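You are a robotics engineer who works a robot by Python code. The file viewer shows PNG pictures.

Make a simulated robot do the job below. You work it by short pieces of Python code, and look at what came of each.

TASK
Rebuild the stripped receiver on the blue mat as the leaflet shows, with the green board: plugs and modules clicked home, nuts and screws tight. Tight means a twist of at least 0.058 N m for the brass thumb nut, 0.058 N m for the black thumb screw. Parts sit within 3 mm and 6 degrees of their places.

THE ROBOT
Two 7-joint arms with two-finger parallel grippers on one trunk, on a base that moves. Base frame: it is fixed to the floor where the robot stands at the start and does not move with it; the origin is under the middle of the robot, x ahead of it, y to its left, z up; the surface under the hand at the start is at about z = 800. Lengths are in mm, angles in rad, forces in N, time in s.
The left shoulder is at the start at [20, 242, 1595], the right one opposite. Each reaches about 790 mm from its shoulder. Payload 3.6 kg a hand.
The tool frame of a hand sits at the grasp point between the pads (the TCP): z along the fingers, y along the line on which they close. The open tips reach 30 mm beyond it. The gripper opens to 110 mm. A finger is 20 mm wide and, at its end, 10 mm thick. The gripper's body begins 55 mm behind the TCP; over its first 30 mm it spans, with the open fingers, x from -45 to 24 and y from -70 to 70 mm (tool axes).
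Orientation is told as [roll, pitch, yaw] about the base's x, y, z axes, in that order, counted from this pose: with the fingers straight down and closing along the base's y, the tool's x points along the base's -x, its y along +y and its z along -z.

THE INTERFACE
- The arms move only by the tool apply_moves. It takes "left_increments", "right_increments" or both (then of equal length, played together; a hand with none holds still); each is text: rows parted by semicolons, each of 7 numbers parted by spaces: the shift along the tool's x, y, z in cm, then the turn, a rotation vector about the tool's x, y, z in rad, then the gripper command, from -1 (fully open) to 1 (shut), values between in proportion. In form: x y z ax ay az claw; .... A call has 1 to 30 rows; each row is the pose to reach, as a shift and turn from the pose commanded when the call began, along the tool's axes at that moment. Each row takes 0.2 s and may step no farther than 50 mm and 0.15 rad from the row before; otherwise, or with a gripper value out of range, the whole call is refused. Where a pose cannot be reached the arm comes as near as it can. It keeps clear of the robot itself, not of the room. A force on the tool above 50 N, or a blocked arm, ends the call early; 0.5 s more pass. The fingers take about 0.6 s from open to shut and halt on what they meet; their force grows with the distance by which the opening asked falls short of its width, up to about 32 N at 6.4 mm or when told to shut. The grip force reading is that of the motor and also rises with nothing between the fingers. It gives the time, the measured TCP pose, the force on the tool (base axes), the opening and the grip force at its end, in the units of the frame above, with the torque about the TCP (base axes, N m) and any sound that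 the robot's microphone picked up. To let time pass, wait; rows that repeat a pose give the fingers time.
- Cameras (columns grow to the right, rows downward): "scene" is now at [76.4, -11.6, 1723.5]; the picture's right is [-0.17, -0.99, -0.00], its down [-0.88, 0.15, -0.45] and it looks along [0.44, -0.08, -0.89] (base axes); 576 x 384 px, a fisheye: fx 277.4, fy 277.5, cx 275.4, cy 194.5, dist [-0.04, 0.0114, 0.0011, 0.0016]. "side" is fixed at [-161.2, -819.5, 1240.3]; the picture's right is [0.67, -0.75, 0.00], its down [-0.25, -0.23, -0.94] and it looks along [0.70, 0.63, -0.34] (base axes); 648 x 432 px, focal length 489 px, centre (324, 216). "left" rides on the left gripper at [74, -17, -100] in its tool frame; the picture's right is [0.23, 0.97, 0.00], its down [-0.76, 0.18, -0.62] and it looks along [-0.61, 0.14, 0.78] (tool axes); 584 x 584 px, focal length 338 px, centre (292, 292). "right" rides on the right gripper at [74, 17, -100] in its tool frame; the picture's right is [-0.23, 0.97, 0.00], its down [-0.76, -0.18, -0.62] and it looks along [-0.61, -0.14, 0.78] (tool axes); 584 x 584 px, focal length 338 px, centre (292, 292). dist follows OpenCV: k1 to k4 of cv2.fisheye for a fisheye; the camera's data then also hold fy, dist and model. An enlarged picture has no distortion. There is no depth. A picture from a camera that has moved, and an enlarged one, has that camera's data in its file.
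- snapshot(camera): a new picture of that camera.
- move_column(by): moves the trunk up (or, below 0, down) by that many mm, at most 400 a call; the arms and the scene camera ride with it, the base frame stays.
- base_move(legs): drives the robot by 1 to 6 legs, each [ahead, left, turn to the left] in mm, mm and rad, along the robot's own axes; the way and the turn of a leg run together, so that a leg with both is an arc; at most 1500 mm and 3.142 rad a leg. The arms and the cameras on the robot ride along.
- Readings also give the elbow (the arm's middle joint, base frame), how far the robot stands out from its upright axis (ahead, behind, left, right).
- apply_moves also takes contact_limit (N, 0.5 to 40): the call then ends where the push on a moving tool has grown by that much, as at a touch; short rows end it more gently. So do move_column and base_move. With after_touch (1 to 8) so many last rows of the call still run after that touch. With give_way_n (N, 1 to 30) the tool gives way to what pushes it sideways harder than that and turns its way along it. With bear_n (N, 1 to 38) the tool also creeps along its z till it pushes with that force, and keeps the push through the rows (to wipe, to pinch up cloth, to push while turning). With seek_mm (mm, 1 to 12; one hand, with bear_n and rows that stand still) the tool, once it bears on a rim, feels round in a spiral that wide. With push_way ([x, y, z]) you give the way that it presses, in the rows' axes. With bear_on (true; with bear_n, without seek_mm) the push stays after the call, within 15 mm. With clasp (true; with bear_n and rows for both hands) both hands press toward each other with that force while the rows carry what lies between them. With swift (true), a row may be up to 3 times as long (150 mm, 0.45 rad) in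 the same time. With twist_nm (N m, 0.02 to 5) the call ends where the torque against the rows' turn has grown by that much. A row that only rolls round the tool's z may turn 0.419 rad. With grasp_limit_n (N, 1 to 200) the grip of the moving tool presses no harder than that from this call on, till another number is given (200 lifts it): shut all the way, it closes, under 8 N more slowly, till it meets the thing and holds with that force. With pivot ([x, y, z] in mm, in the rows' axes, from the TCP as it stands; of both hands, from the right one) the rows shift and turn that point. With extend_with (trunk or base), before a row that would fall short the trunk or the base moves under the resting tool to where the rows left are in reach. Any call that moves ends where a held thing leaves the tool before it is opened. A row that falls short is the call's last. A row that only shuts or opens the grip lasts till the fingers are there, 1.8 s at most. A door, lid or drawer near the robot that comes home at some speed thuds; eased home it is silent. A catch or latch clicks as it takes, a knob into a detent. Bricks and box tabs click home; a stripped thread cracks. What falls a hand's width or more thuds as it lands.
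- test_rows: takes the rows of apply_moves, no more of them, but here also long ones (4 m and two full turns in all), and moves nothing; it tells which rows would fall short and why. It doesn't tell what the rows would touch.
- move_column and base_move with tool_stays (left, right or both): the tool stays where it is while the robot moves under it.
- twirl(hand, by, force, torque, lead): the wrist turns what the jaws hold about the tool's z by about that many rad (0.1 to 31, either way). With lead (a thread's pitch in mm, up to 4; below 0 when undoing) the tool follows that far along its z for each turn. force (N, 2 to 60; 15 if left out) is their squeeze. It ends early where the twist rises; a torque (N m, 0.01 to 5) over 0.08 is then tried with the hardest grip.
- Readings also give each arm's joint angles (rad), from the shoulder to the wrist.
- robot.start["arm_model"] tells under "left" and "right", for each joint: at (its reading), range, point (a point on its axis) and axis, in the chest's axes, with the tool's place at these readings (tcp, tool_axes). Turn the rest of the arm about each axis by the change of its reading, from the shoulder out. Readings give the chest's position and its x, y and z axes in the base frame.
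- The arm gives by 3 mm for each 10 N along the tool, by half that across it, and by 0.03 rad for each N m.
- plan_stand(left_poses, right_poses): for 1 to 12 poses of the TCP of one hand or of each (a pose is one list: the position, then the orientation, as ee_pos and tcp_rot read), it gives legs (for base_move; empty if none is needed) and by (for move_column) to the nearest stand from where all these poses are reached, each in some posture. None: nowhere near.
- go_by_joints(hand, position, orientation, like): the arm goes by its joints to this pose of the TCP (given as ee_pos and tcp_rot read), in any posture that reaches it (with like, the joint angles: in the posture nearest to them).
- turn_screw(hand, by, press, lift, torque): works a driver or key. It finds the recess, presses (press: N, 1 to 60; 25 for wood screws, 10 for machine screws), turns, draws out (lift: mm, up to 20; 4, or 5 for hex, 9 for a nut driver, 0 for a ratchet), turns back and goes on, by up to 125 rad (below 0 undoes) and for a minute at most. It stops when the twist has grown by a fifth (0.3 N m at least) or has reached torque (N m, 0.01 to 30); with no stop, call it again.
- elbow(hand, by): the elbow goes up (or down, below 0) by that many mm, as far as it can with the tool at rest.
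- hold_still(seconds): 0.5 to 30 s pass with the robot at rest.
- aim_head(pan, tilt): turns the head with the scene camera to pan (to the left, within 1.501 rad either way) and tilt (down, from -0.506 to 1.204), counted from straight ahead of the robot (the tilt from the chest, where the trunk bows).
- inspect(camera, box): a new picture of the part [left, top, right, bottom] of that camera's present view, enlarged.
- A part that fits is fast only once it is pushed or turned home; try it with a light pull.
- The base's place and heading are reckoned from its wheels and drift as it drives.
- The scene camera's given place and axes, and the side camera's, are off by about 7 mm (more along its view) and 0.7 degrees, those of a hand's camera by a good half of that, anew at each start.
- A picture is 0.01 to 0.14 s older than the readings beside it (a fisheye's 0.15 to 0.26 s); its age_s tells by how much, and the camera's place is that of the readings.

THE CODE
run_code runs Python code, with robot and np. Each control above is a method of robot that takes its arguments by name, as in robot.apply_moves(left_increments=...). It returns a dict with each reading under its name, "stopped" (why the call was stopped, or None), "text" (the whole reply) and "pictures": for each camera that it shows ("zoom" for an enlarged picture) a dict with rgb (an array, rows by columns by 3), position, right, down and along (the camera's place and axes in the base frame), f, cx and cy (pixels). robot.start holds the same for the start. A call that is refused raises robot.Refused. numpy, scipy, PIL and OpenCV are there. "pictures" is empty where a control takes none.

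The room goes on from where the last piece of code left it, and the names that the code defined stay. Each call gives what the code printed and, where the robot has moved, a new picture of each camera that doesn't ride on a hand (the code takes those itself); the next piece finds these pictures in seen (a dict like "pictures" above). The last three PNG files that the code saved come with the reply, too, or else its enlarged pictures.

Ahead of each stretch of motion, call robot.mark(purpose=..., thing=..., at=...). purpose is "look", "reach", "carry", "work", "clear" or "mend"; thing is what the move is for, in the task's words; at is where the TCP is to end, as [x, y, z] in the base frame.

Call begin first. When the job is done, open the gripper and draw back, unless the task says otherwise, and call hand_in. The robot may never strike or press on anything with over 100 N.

Request:
begin()

```text
The code runs in /workdir/runs/start0.
time_s: 0.0
left_ee_pos: [346.2, -37.8, 1155.0]
left_tcp_rot: [0.001, 0.0, 0.0]
left_ft_force: [0.4, 0.5, 0.3]
left_torque: [-0.01, -0.02, -0.01]
left_gripper_width: 109.9
left_grip_force: 0.2
left_joint angles: [0.4, -0.126, -0.852, 1.403, 0.993, -2.192, 1.651]
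left_elbow: [153.5, 180.9, 1318.1]
right_ee_pos: [350.1, -450.5, 1133.3]
right_tcp_rot: [-0.002, -0.001, 0.003]
right_ft_force: [0.3, -0.4, -0.4]
right_torque: [0.05, 0.0, 0.02]
right_gripper_width: 110.1
right_grip_force: 0.1
right_joint angles: [0.286, 1.058, -0.709, 1.527, 1.473, -1.436, 0.716]
right_elbow: [87.2, -502.1, 1439.3]
trunk travel left (down, up): [-708.0, 55.0]
robot x, y, heading: [2.9, 2.9, 0.001]
stands out: [409.0, 271.0, 301.0, 576.0]
chest position: [1.7, 0.1, 1594.7]
chest axes: [[1.0, 0.0, -0.0012], [0.0, 1.0, 0.0002], [0.0012, -0.0002, 1.0]]
head pan, tilt: [-0.169, 1.105]
at 0 s; pictures: scene, side
```

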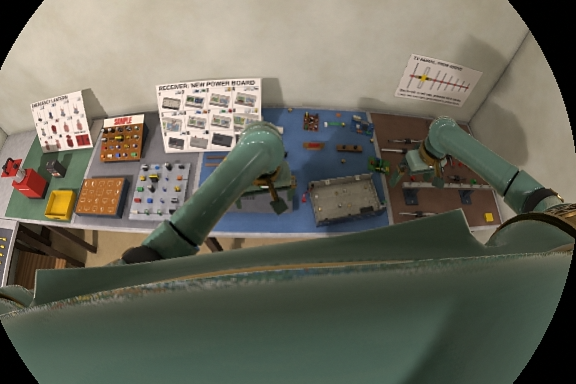

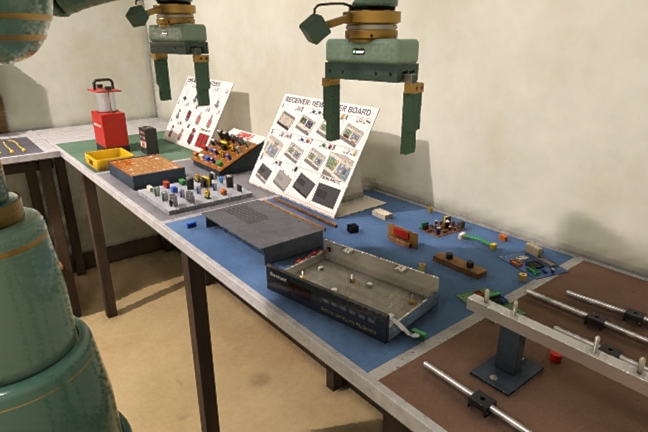

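```python
from PIL import Image
import os
print(robot.start.keys())
print(robot.start['arm_model'])
def save(pic,name,scale=1):
    im=Image.fromarray(np.asarray(pic['rgb']).astype(np.uint8))
    if scale!=1: im=im.resize((int(im.width*scale),int(im.height*scale)),Image.LANCZOS)
    im.save(name)
r=robot.inspect(camera='scene',box=[150,70,270,160])
z=r['pictures']['zoom']; print({k:(v if k!='rgb' else v.shape) for k,v in z.items()})
save(z,'a.png')
r=robot.inspect(camera='side',box=[245,88,385,218])
z=r['pictures']['zoom']; print({k:(v if k!='rgb' else v.shape) for k,v in z.items()})
save(z,'b.png')
r=robot.inspect(camera='scene',box=[270,100,400,235])
z=r['pictures']['zoom']
save(z,'c.png')
```

```text
dict_keys(['stopped', 'text', 'time_s', 'left_ee_pos', 'left_tcp_rot', 'left_ft_force', 'left_torque', 'left_gripper_width', 'left_grip_force', 'left_joint angles', 'left_elbow', 'right_ee_pos', 'right_tcp_rot', 'right_ft_force', 'right_torque', 'right_gripper_width', 'right_grip_force', 'right_joint angles', 'right_elbow', 'trunk travel left (down, up)', 'robot x, y, heading', 'stands out', 'chest position', 'chest axes', 'head pan, tilt', 'pictures', 'arm_model'])
{'left': {'at': [0.40003, -0.12584, -0.85137, 1.40324, 0.99344, -2.19161, 1.65073], 'range': [[-1.15192, 2.96706], [-0.40143, 2.56563], [-2.56563, 2.56563], [0.03491, 2.51327], [-2.86234, 2.86234], [-2.86234, 2.86234], [-3.00197, 3.00197]], 'point': [[19.5, 174.1, 0.2], [19.5, 242.1, 0.2], [55.7, 230.3, -85.3], [156.8, 181.1, -274.8], [222.9, 111.4, -285.5], [345.6, -36.8, -248.9], [345.6, -36.9, -303.9]], 'axis': [[0.0, -1.0, 0.0002], [0.9209, 0.0001, 0.3897], [-0.3866, 0.1258, 0.9136], [-0.725, -0.6537, -0.2168], [-0.6265, 0.7567, -0.1868], [-0.8637, 0.0692, 0.4993], [-0.001, 0.0002, 1.0]], 'slides': [False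, False, False, False, False, False, False], 'tcp': [345.8, -36.9, -438.9], 'tool_axes': [[-1.0, -0.0001, -0.001], [-0.0001, 1.0, -0.0002], [0.001, -0.0002, -1.0]]}, 'right': {'at': [0.28588, 1.05715, -0.70825, 1.52664, 1.47253, -1.43676, 0.71576], 'range': [[-1.15192, 2.96706], [-0.40143, 2.56563], [-2.56563, 2.56563], [0.03491, 2.51327], [-2.86234, 2.86234], [-2.86234, 2.86234], [-3.00197, 3.00197]], 'point': [[19.5, -173.3, 0.3], [19.5, -241.3, 0.3], [32.5, -322.9, -43.8], [88.7, -503.8, -156.3], [174.0, -503.7, -201.9], [349.0, -448.7, -270.3], [349.1, -448.7, -325.3]], 'axis': [[0.0, -1.0, 0.0002], [-0.9593, -0.0001, -0.2822], [0.1387, -0.871, -0.4712], [0.4374, -0.373, 0.8182], [0.8937, 0.2809, -0.3497], [0.5699, -0.6532, -0.4986], [0.0012, -0.0014, -1.0]], 'slides': [False, False, False, False, False, False, False], 'tcp': [349.2, -448.9, -460.3], 'tool_axes': [[-1.0, -0.0016, -0.0012], [-0.0016, 1.0, -0.0014], [0.0012, -0.0014, -1.0]]}}
{'position': array([  76.4,  -11.6, 1723.5]), 'right': array([-1.680e-01, -9.858e-01, -2.000e-04]), 'down': array([-0.8809,  0.1502, -0.4488]), 'along': array([ 0.4425, -0.0753, -0.8936]), 'f': 1117.7, 'cx': 597.9, 'cy': 654.6, 'age_s': 0.199, 'rgb': (576, 576, 3)}
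{'position': array([-161.2, -819.5, 1240.3]), 'right': array([ 0.6652, -0.7466,  0.    ]), 'down': array([-0.2548, -0.227 , -0.94  ]), 'along': array([ 0.7018,  0.6253, -0.3413]), 'f': 1624.1, 'cx': 353.9, 'cy': 425.4, 'age_s': 0.039, 'rgb': (432, 648, 3)}
at 0 s; pictures: a.png, b.png, c.png
```

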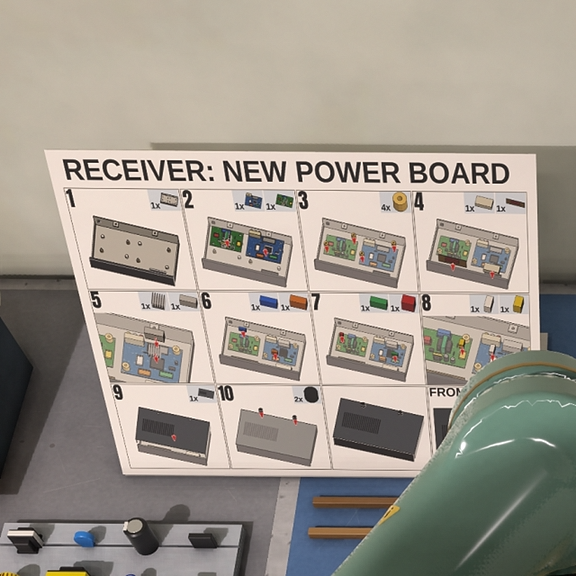

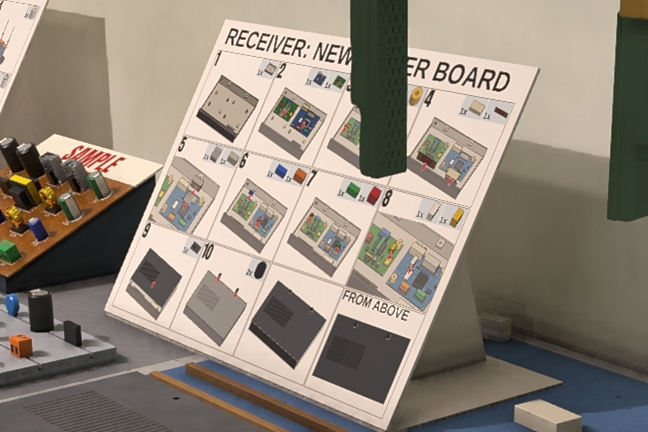

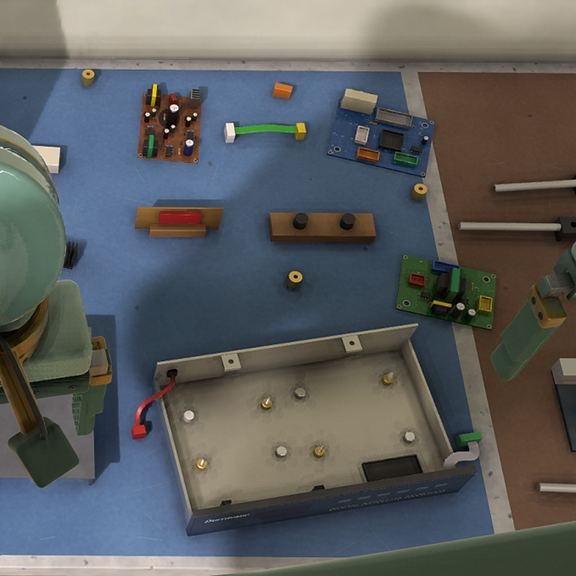

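```python
r=robot.snapshot(camera='left'); L0=r['pictures']['left']; save(L0,'a.png',1.6)
print({k:(v if k!='rgb' else v.shape) for k,v in L0.items()})
r=robot.snapshot(camera='right'); R0=r['pictures']['right']; save(R0,'b.png',1.6)
print({k:(v if k!='rgb' else v.shape) for k,v in R0.items()})
```

```text
{'position': array([ 272.1,  -55.2, 1255.8]), 'right': array([-0.2272,  0.9738,  0.0011]), 'down': array([0.7624, 0.1772, 0.6223]), 'along': array([ 0.6059,  0.1421, -0.7827]), 'f': 338.0, 'cx': 292.0, 'cy': 292.0, 'age_s': 0.05, 'rgb': (584, 584, 3)}
{'position': array([ 276. , -432. , 1234.6]), 'right': array([ 0.2262,  0.9741, -0.0011]), 'down': array([ 0.7633, -0.1765,  0.6214]), 'along': array([ 0.6052, -0.1414, -0.7834]), 'f': 338.0, 'cx': 292.0, 'cy': 292.0, 'age_s': 0.04, 'rgb': (584, 584, 3)}
at 0 s; pictures: a.png, b.png
```

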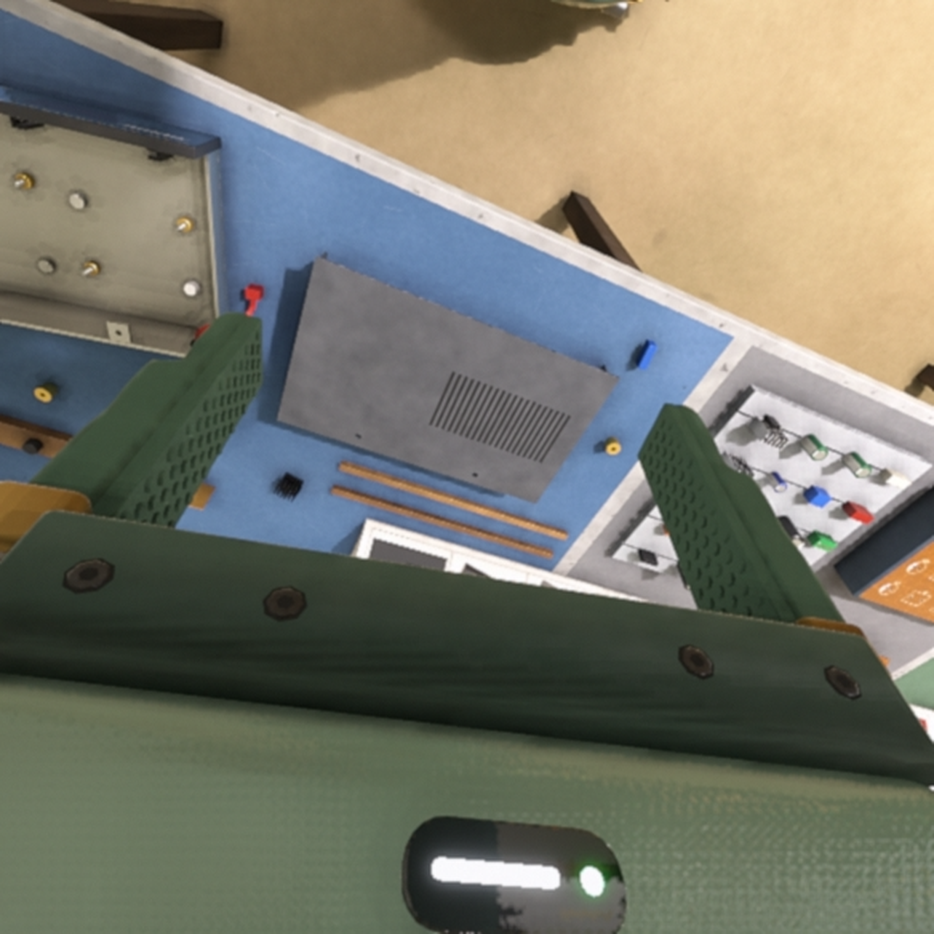

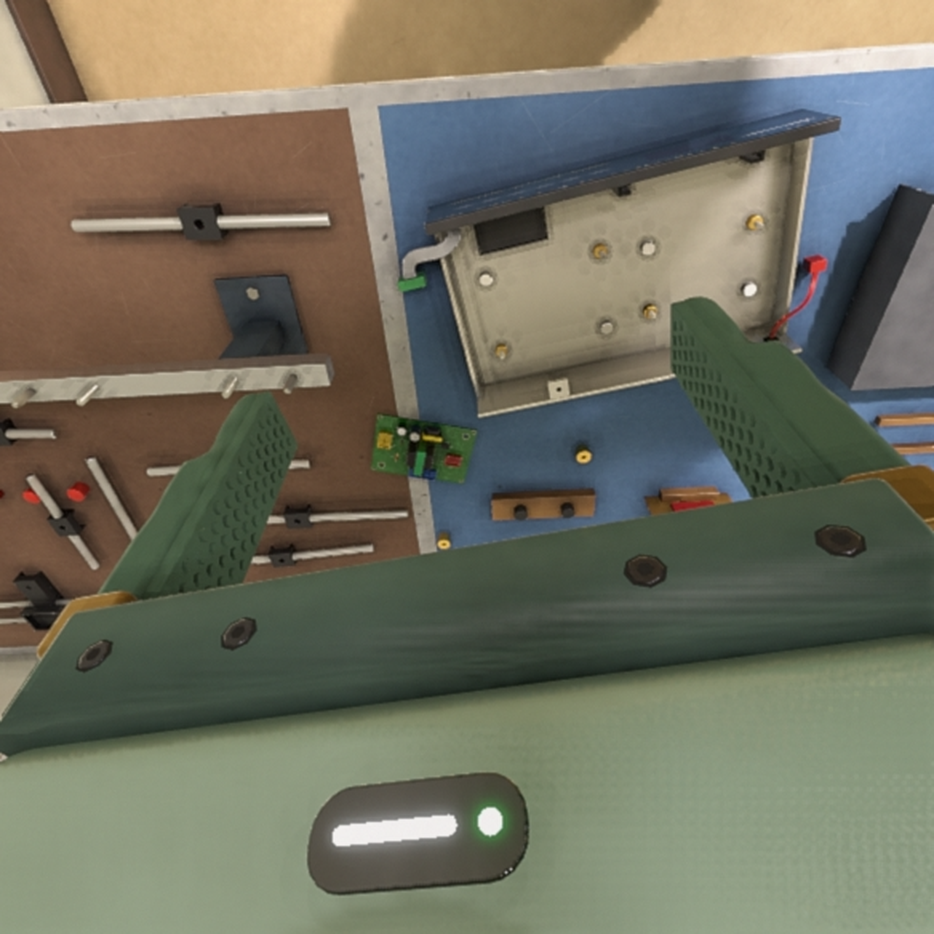

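```python
def zoom(cam,box):
    r=robot.inspect(camera=cam,box=[int(b) for b in box]); return r['pictures']['zoom']
z=zoom('scene',[160,88,215,143]); print(z['f']); save(z,'a.png',1.7)
z=zoom('scene',[205,85,262,142]); print(z['f']); save(z,'b.png',1.7)
z=zoom('side',[300,110,375,160]); print(z['f']); save(z,'c.png',1.7)
```

```text
2148.7
2148.7
4222.8
at 0 s; pictures: a.png, b.png, c.png
```

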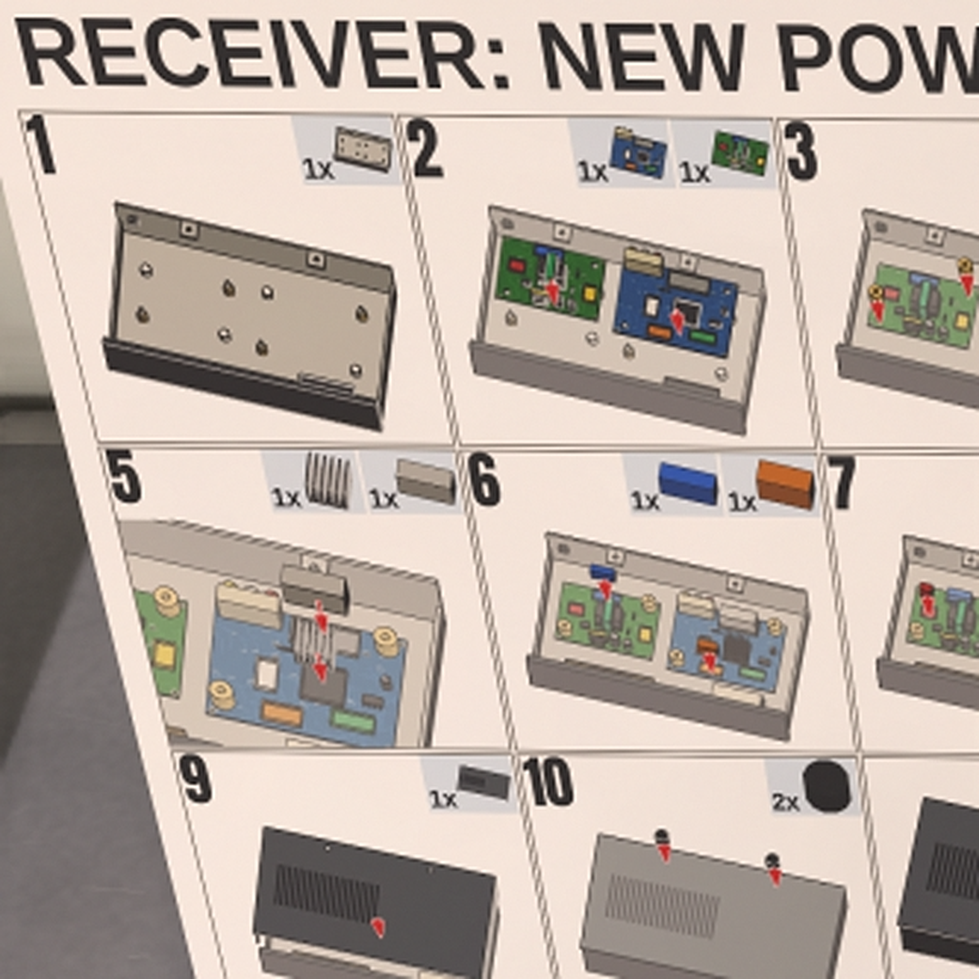

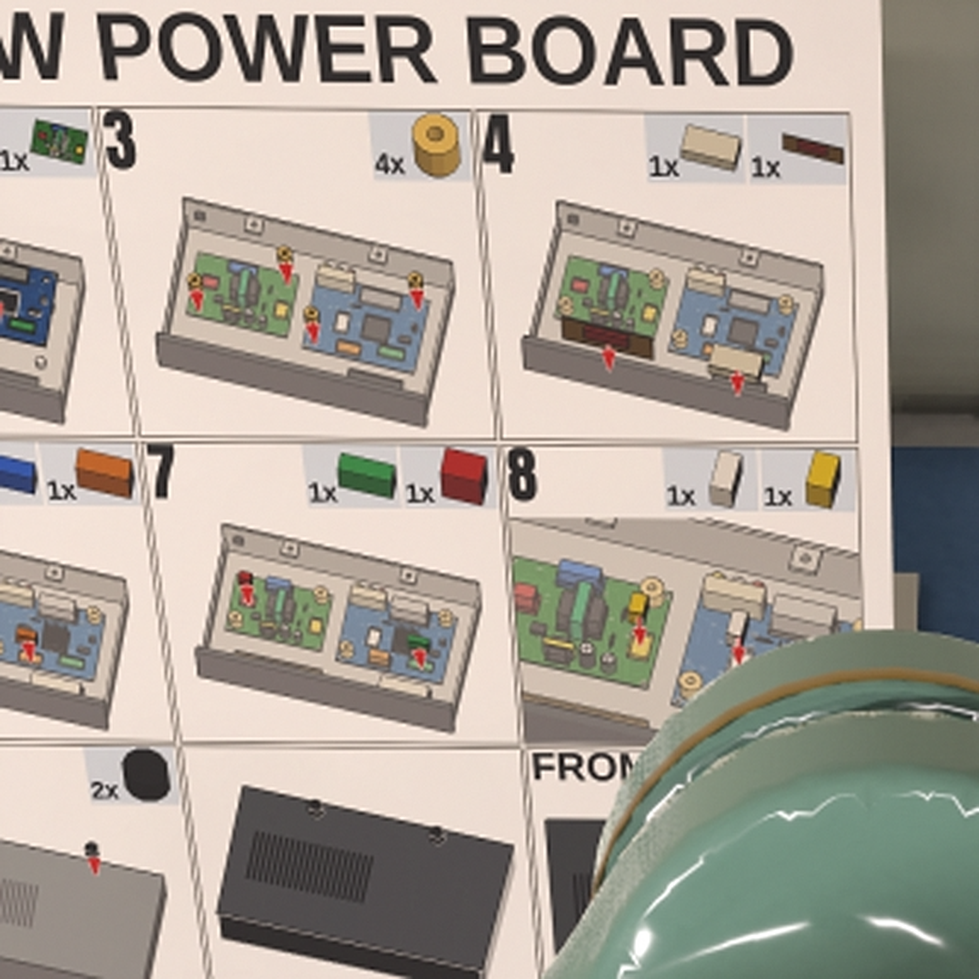

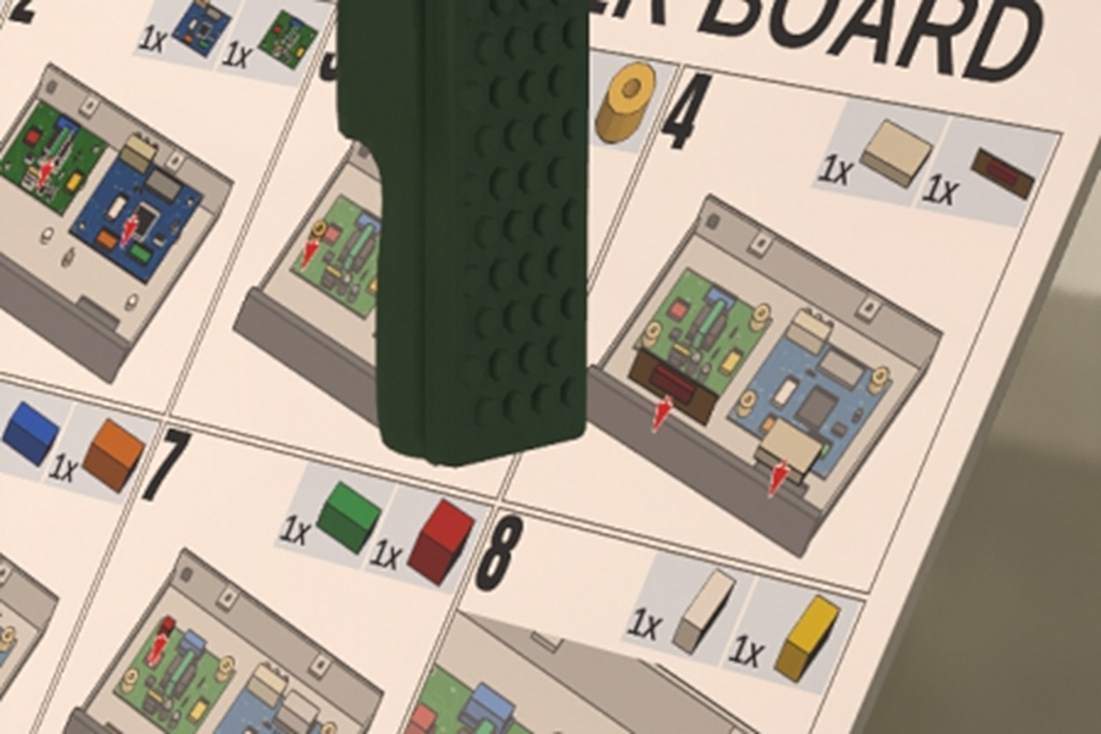

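```python
z=zoom('side',[300,140,381,194]); save(z,'a.png',1.7)
z=zoom('side',[250,130,331,184]); save(z,'b.png',1.7)
z=zoom('side',[260,160,350,220]); save(z,'c.png',1.7)
```

```text
at 0 s; pictures: a.png, b.png, c.png
```

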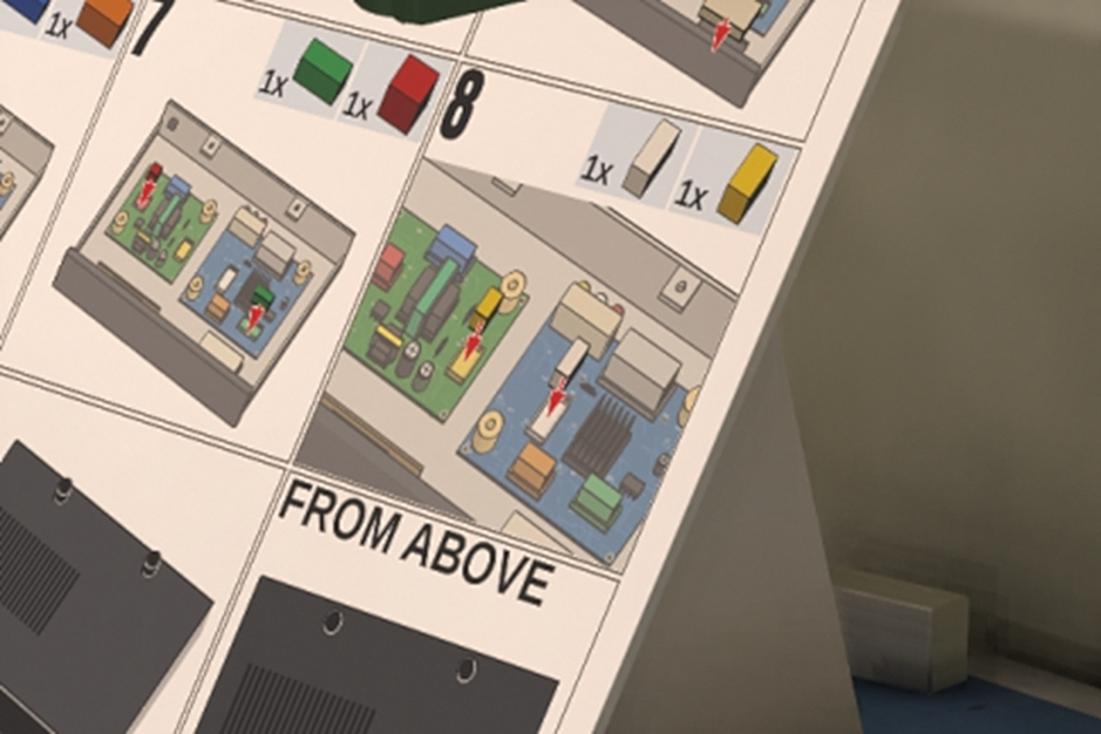

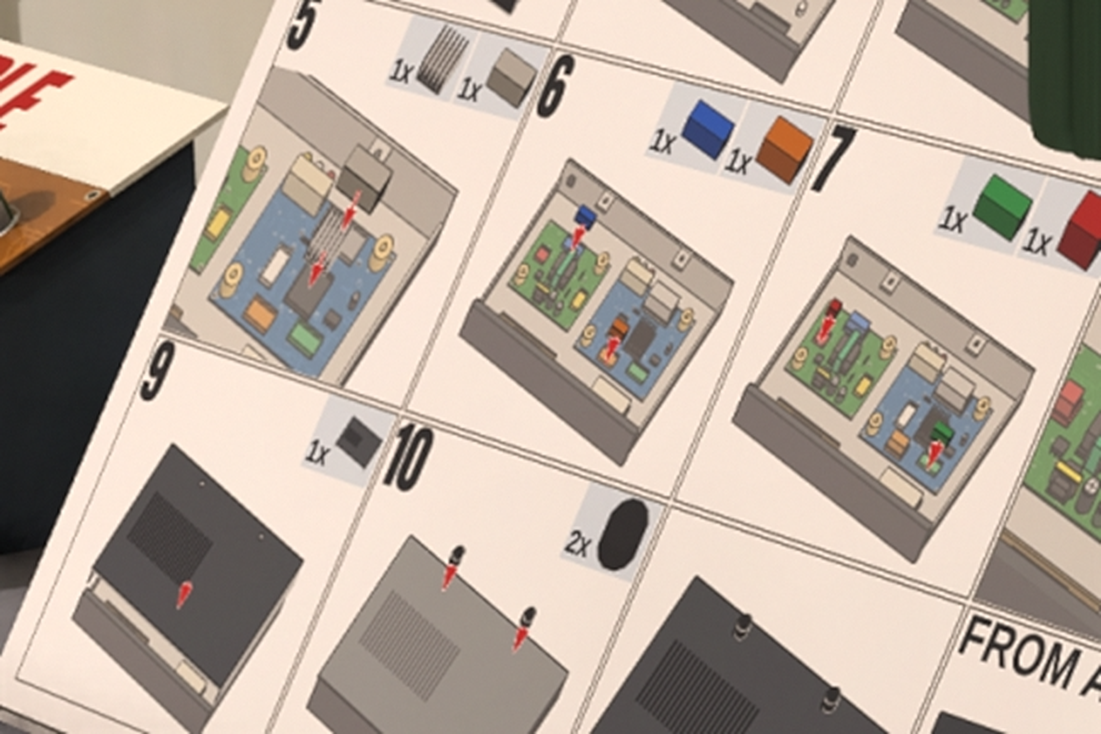

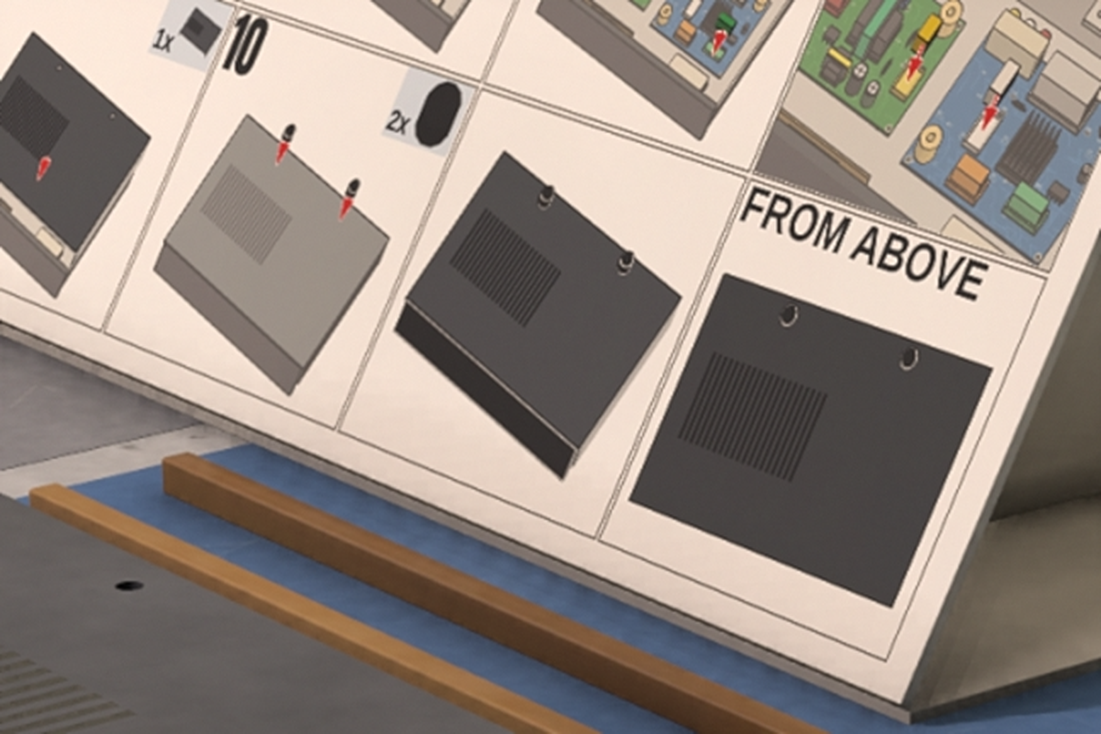

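```python
z=zoom('side',[340,190,475,280]); save(z,'a.png',1.7)
z=zoom('side',[440,215,575,305]); save(z,'b.png',1.7)
z=zoom('side',[260,230,440,350]); save(z,'c.png',1.7)
```

```text
at 0 s; pictures: a.png, b.png, c.png
```

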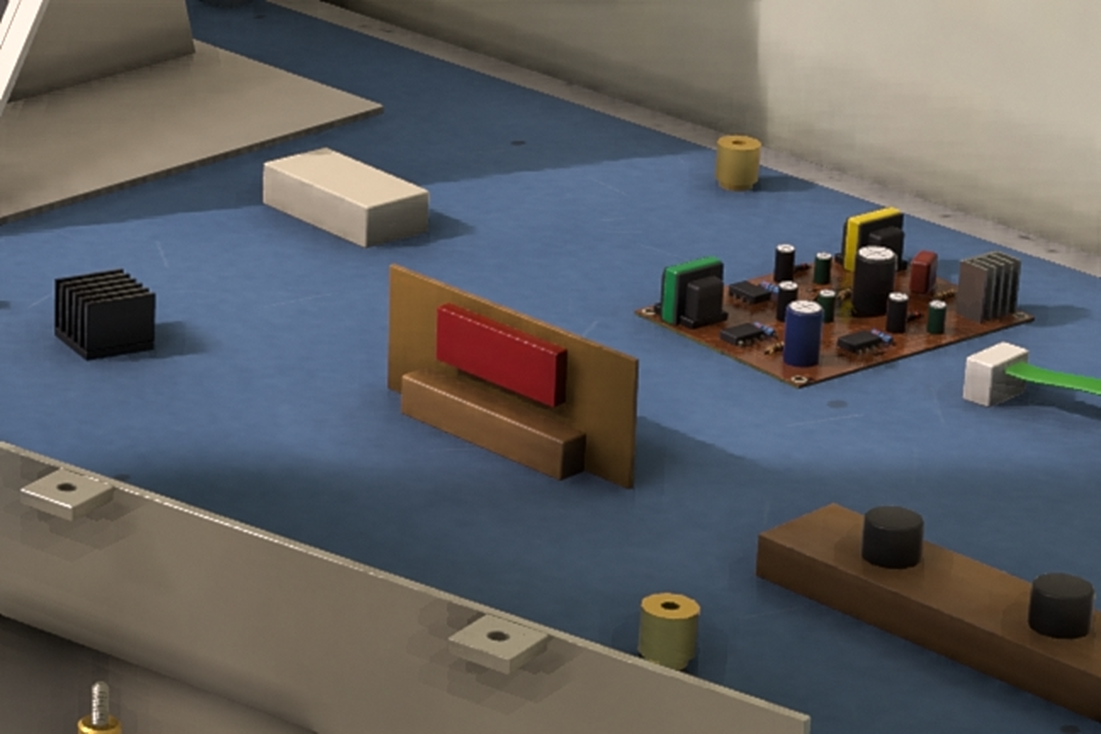

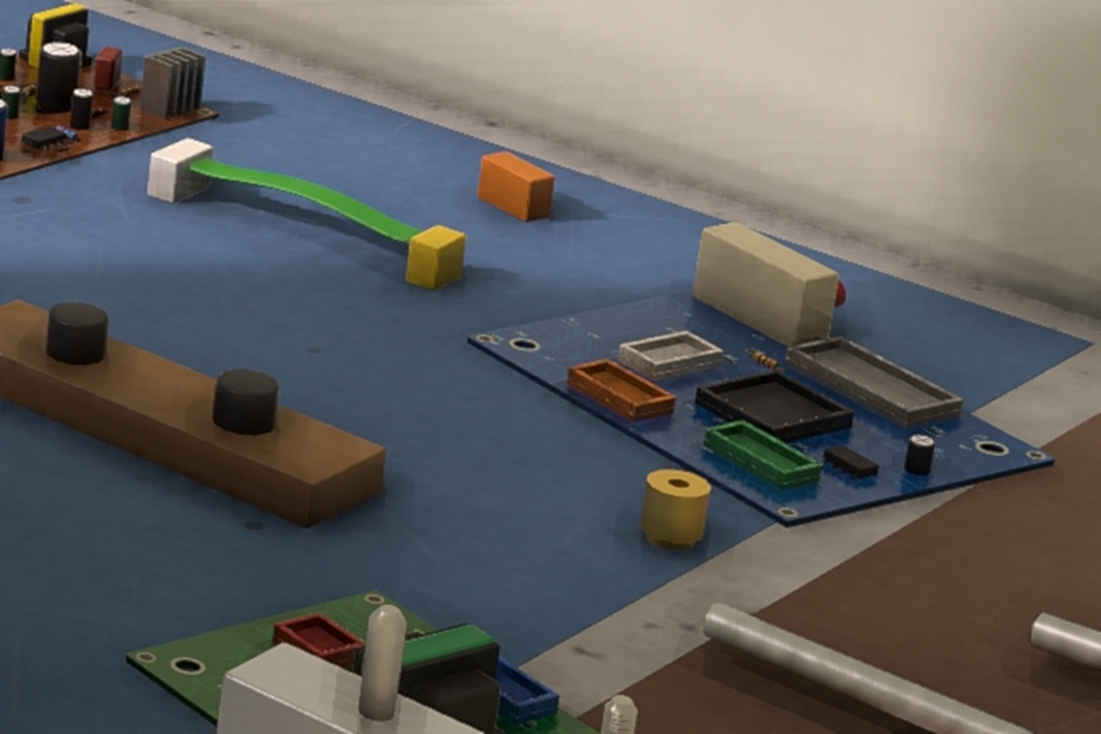

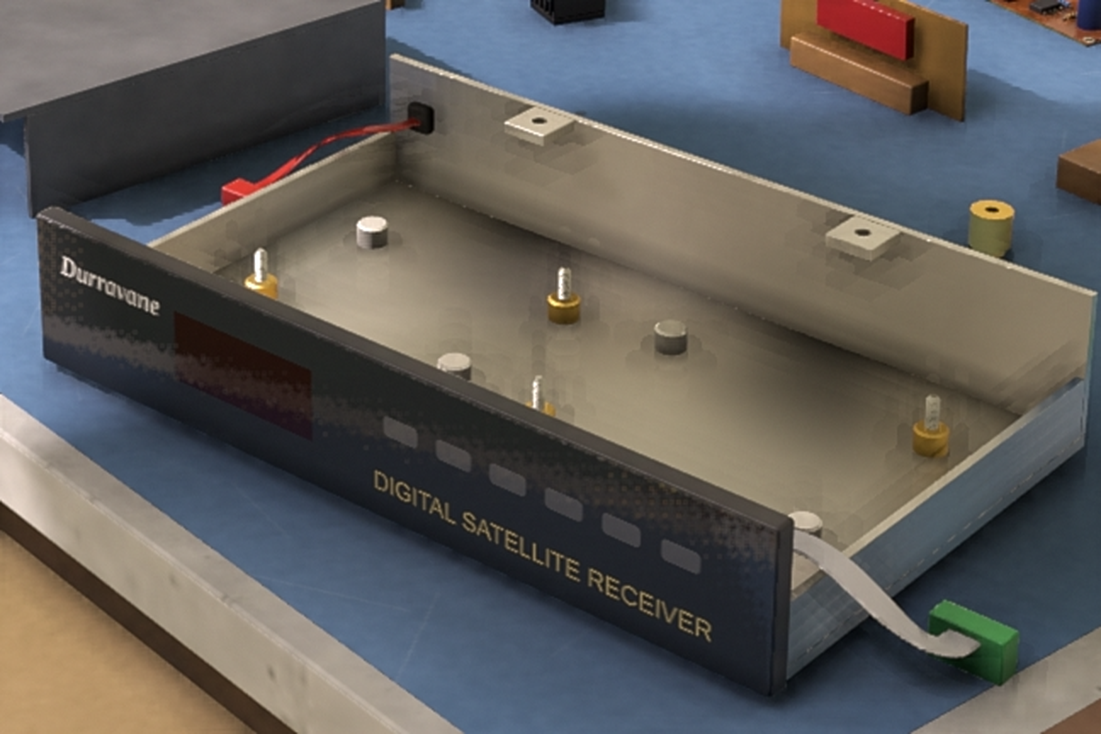

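```python
z=zoom('side',[320,165,410,225]); save(z,'a.png',1.7)
z=zoom('scene',[245,95,305,155]); save(z,'b.png',1.7)
z=zoom('side',[170,180,335,290]); save(z,'c.png',1.7)
```

```text
at 0 s; pictures: a.png, b.png, c.png
```

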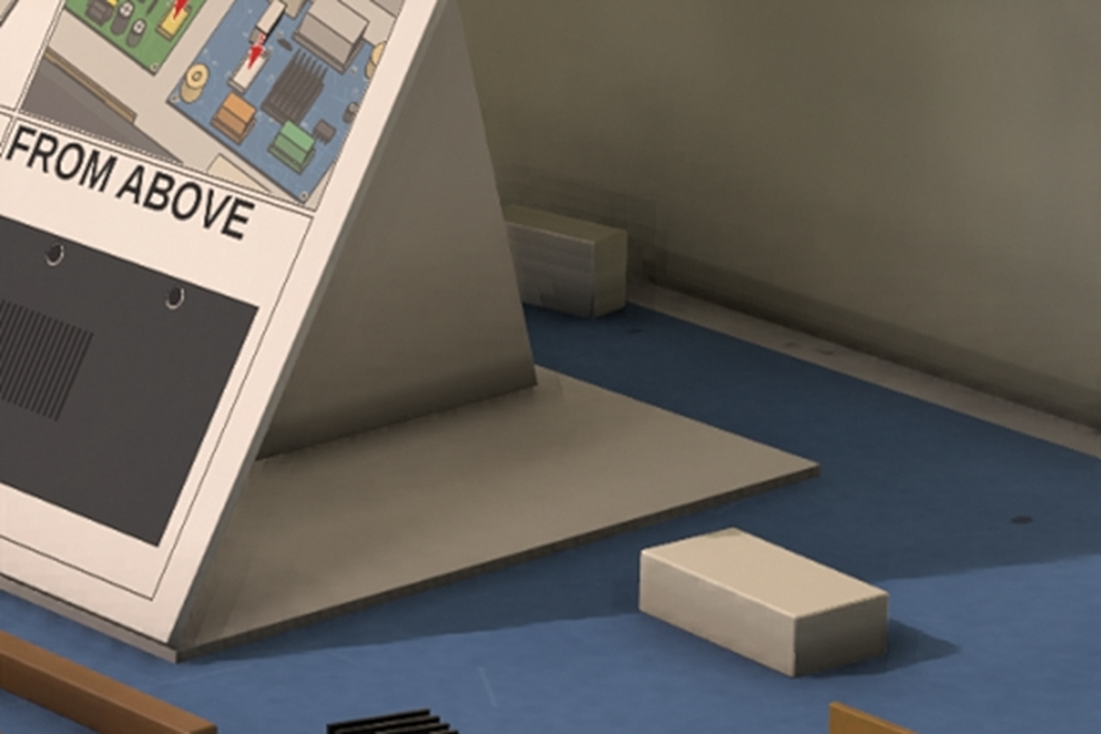

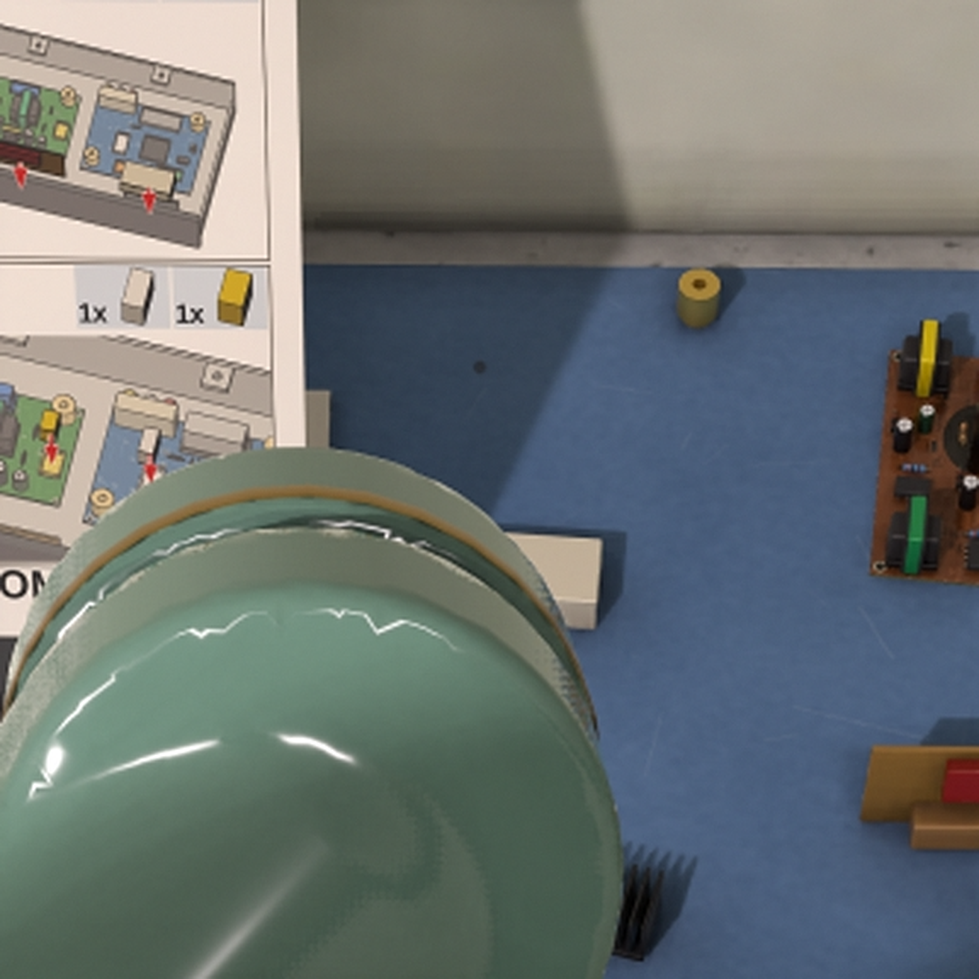

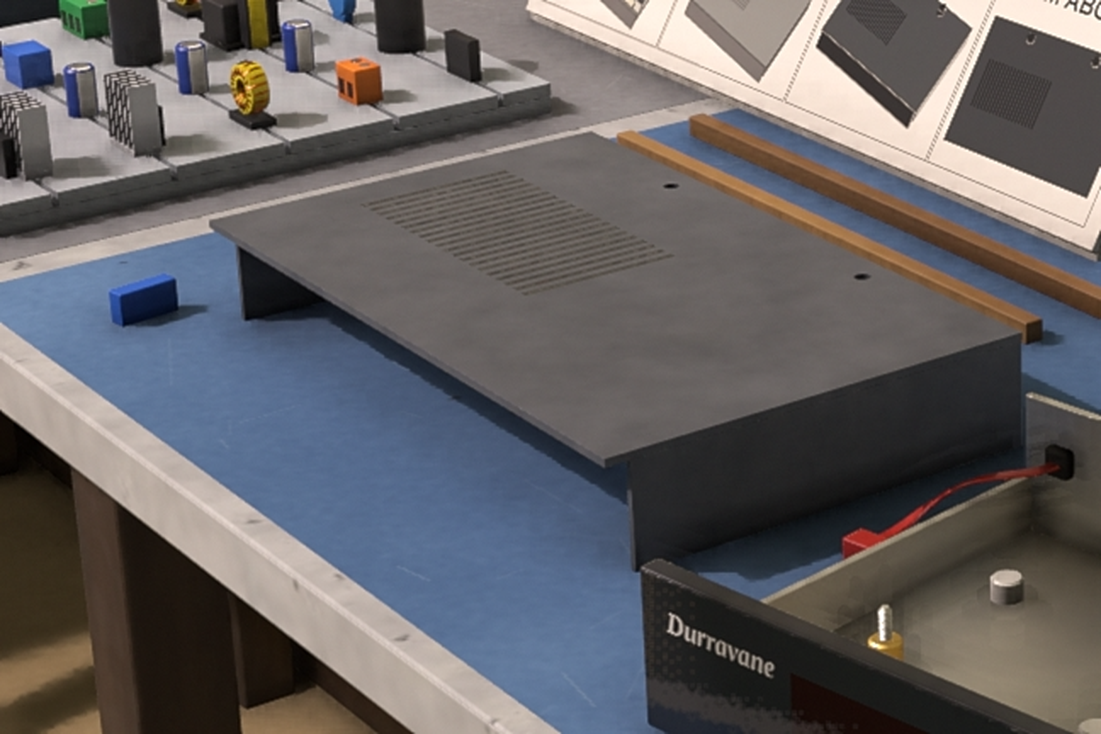

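```python
z=zoom('scene',[325,100,385,160]); save(z,'a.png',1.7)
z=zoom('scene',[345,140,405,200]); save(z,'b.png',1.7)
z=zoom('scene',[295,155,395,240]); save(z,'c.png',1.7)
```

```text
at 0 s; pictures: a.png, b.png, c.png
```

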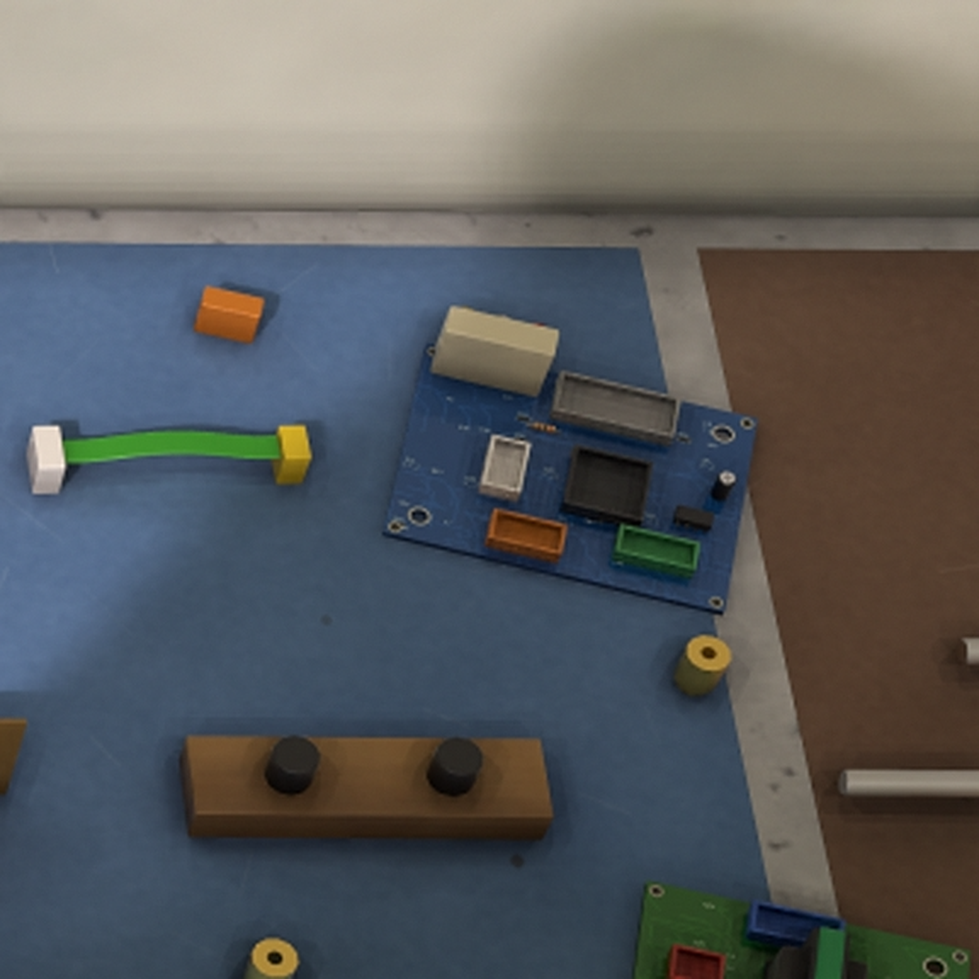

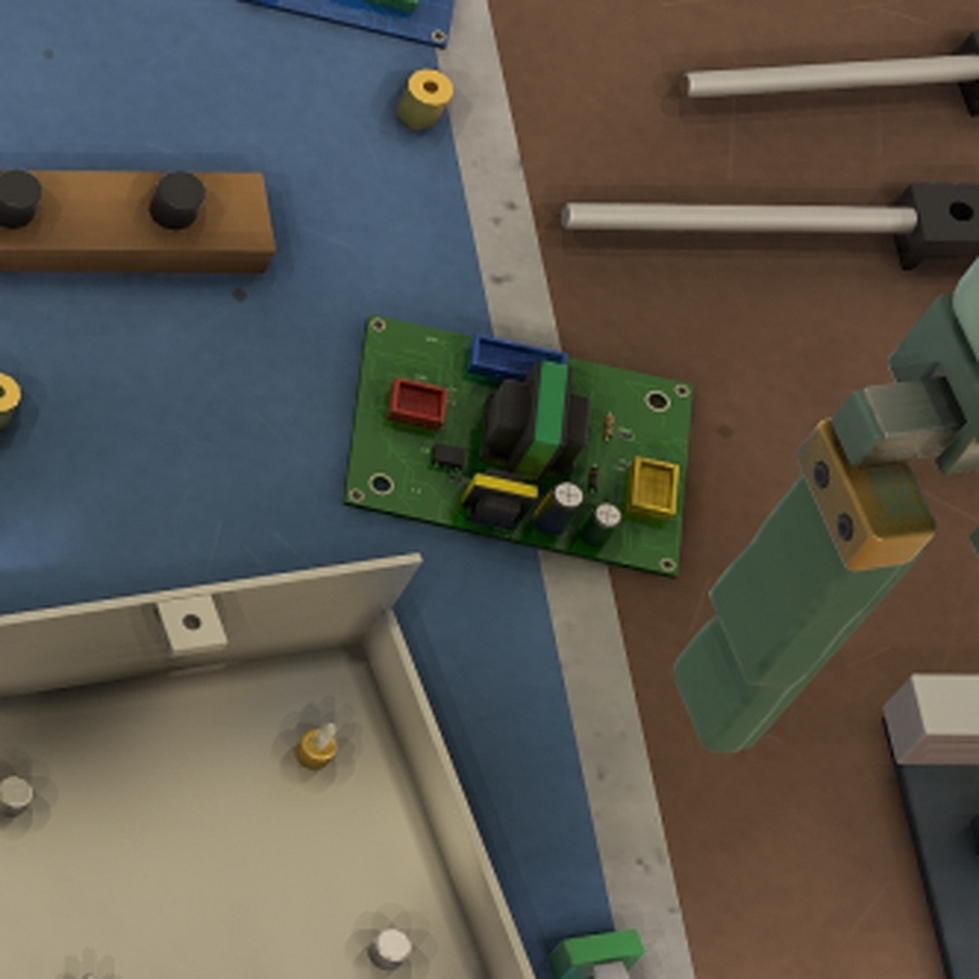

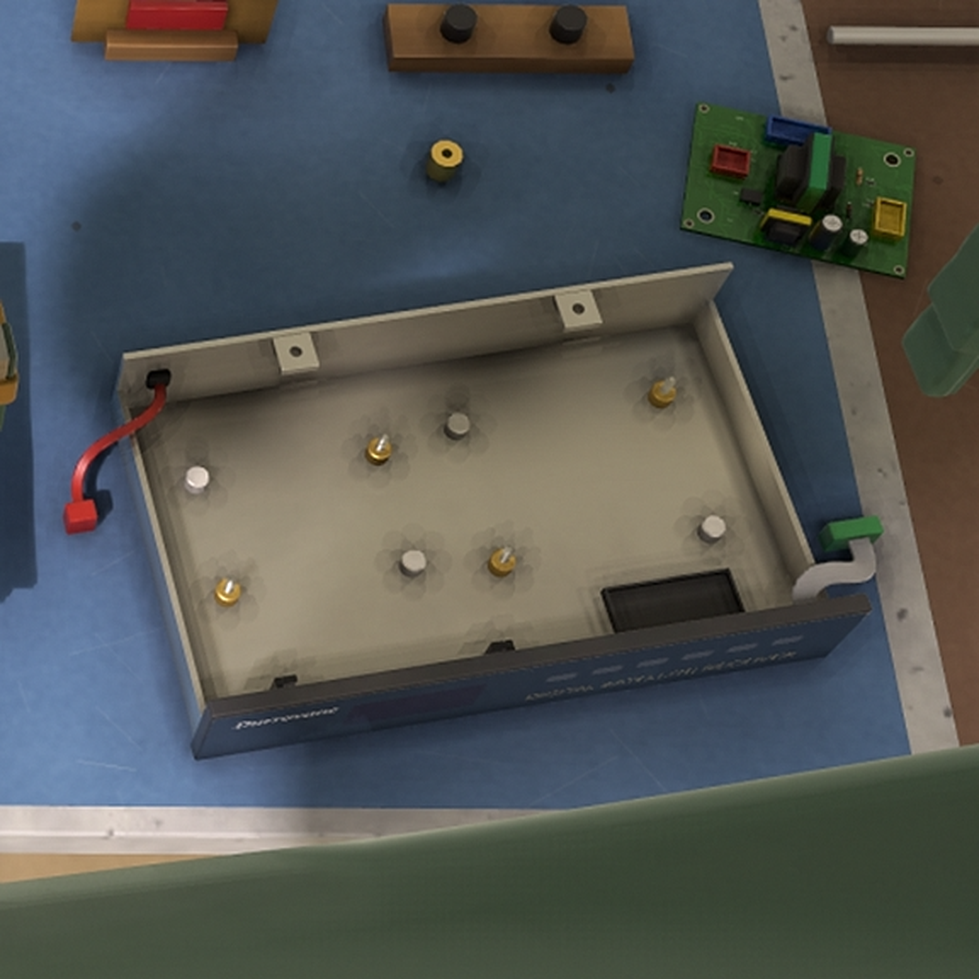

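```python
import cv2, pickle
from scipy.spatial.transform import Rotation as Rot
from PIL import ImageDraw, ImageFont
np.set_printoptions(precision=2,suppress=True,linewidth=160)
def ortho3(p):
    M=np.array([p['right'],p['down'],p['along']],float).T
    U,S,Vt=np.linalg.svd(M); return U@Vt
def proj(p,X):
    X=np.asarray(X,float); M=ortho3(p); c=(X-np.asarray(p['position']))@M
    return np.stack([p['cx']+p['f']*c[...,0]/c[...,2],p['cy']+p['f']*c[...,1]/c[...,2]],-1)
def ray(p,u,v):
    d=ortho3(p)@np.array([(u-p['cx'])/p['f'],(v-p['cy'])/p['f'],1.]); return np.asarray(p['position'],float),d/np.linalg.norm(d)
def hit(p,u,v,z):
    o,d=ray(p,u,v); return o+d*(z-o[2])/d[2]
def tri(obs):
    A=np.zeros((3,3));b=np.zeros(3);rs=[]
    for p,u,v in obs:
        o,d=ray(p,u,v);P=np.eye(3)-np.outer(d,d);A+=P;b+=P@o;rs.append((o,P))
    X=np.linalg.solve(A,b); return X,[float(np.linalg.norm(P@(X-o))) for o,P in rs]
def rect(p,x0,x1,y0,y1,z,s=2,grid=50,name=None):
    # top view: up = +x, left = +y
    xs=x1-(np.arange(int((x1-x0)*s))+.5)/s; ys=y1-(np.arange(int((y1-y0)*s))+.5)/s
    Xg,Yg=np.meshgrid(xs,ys,indexing='ij')
    uv=proj(p,np.stack([Xg,Yg,np.full_like(Xg,z)],-1)).astype(np.float32)
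    im=cv2.remap(np.asarray(p['rgb']).astype(np.uint8),uv[...,0]-.5,uv[...,1]-.5,cv2.INTER_CUBIC)
    I=Image.fromarray(im); d=ImageDraw.Draw(I,'RGBA')
    if grid:
        for x in np.arange(np.ceil(x0/grid)*grid,x1,grid):
            d.line([(0,(x1-x)*s),(I.width,(x1-x)*s)],fill=(255,255,0,70)); d.text((2,(x1-x)*s),str(int(x)),fill=(255,255,0,255))
        for y in np.arange(np.ceil(y0/grid)*grid,y1,grid):
            d.line([((y1-y)*s,0),((y1-y)*s,I.height)],fill=(255,255,0,70)); d.text(((y1-y)*s+2,2),str(int(y)),fill=(255,255,0,255))
    if name: I.save(name)
    return I
S0=zoom('scene',[255,90,405,240])
rect(S0,200,850,-550,100,800,1.7,name='a.png')
rect(L0,150,700,-250,450,800,1.6,name='b.png')
rect(R0,150,700,-750,-50,800,1.6,name='c.png')
```

```text
at 0 s; pictures: a.png, b.png, c.png
```

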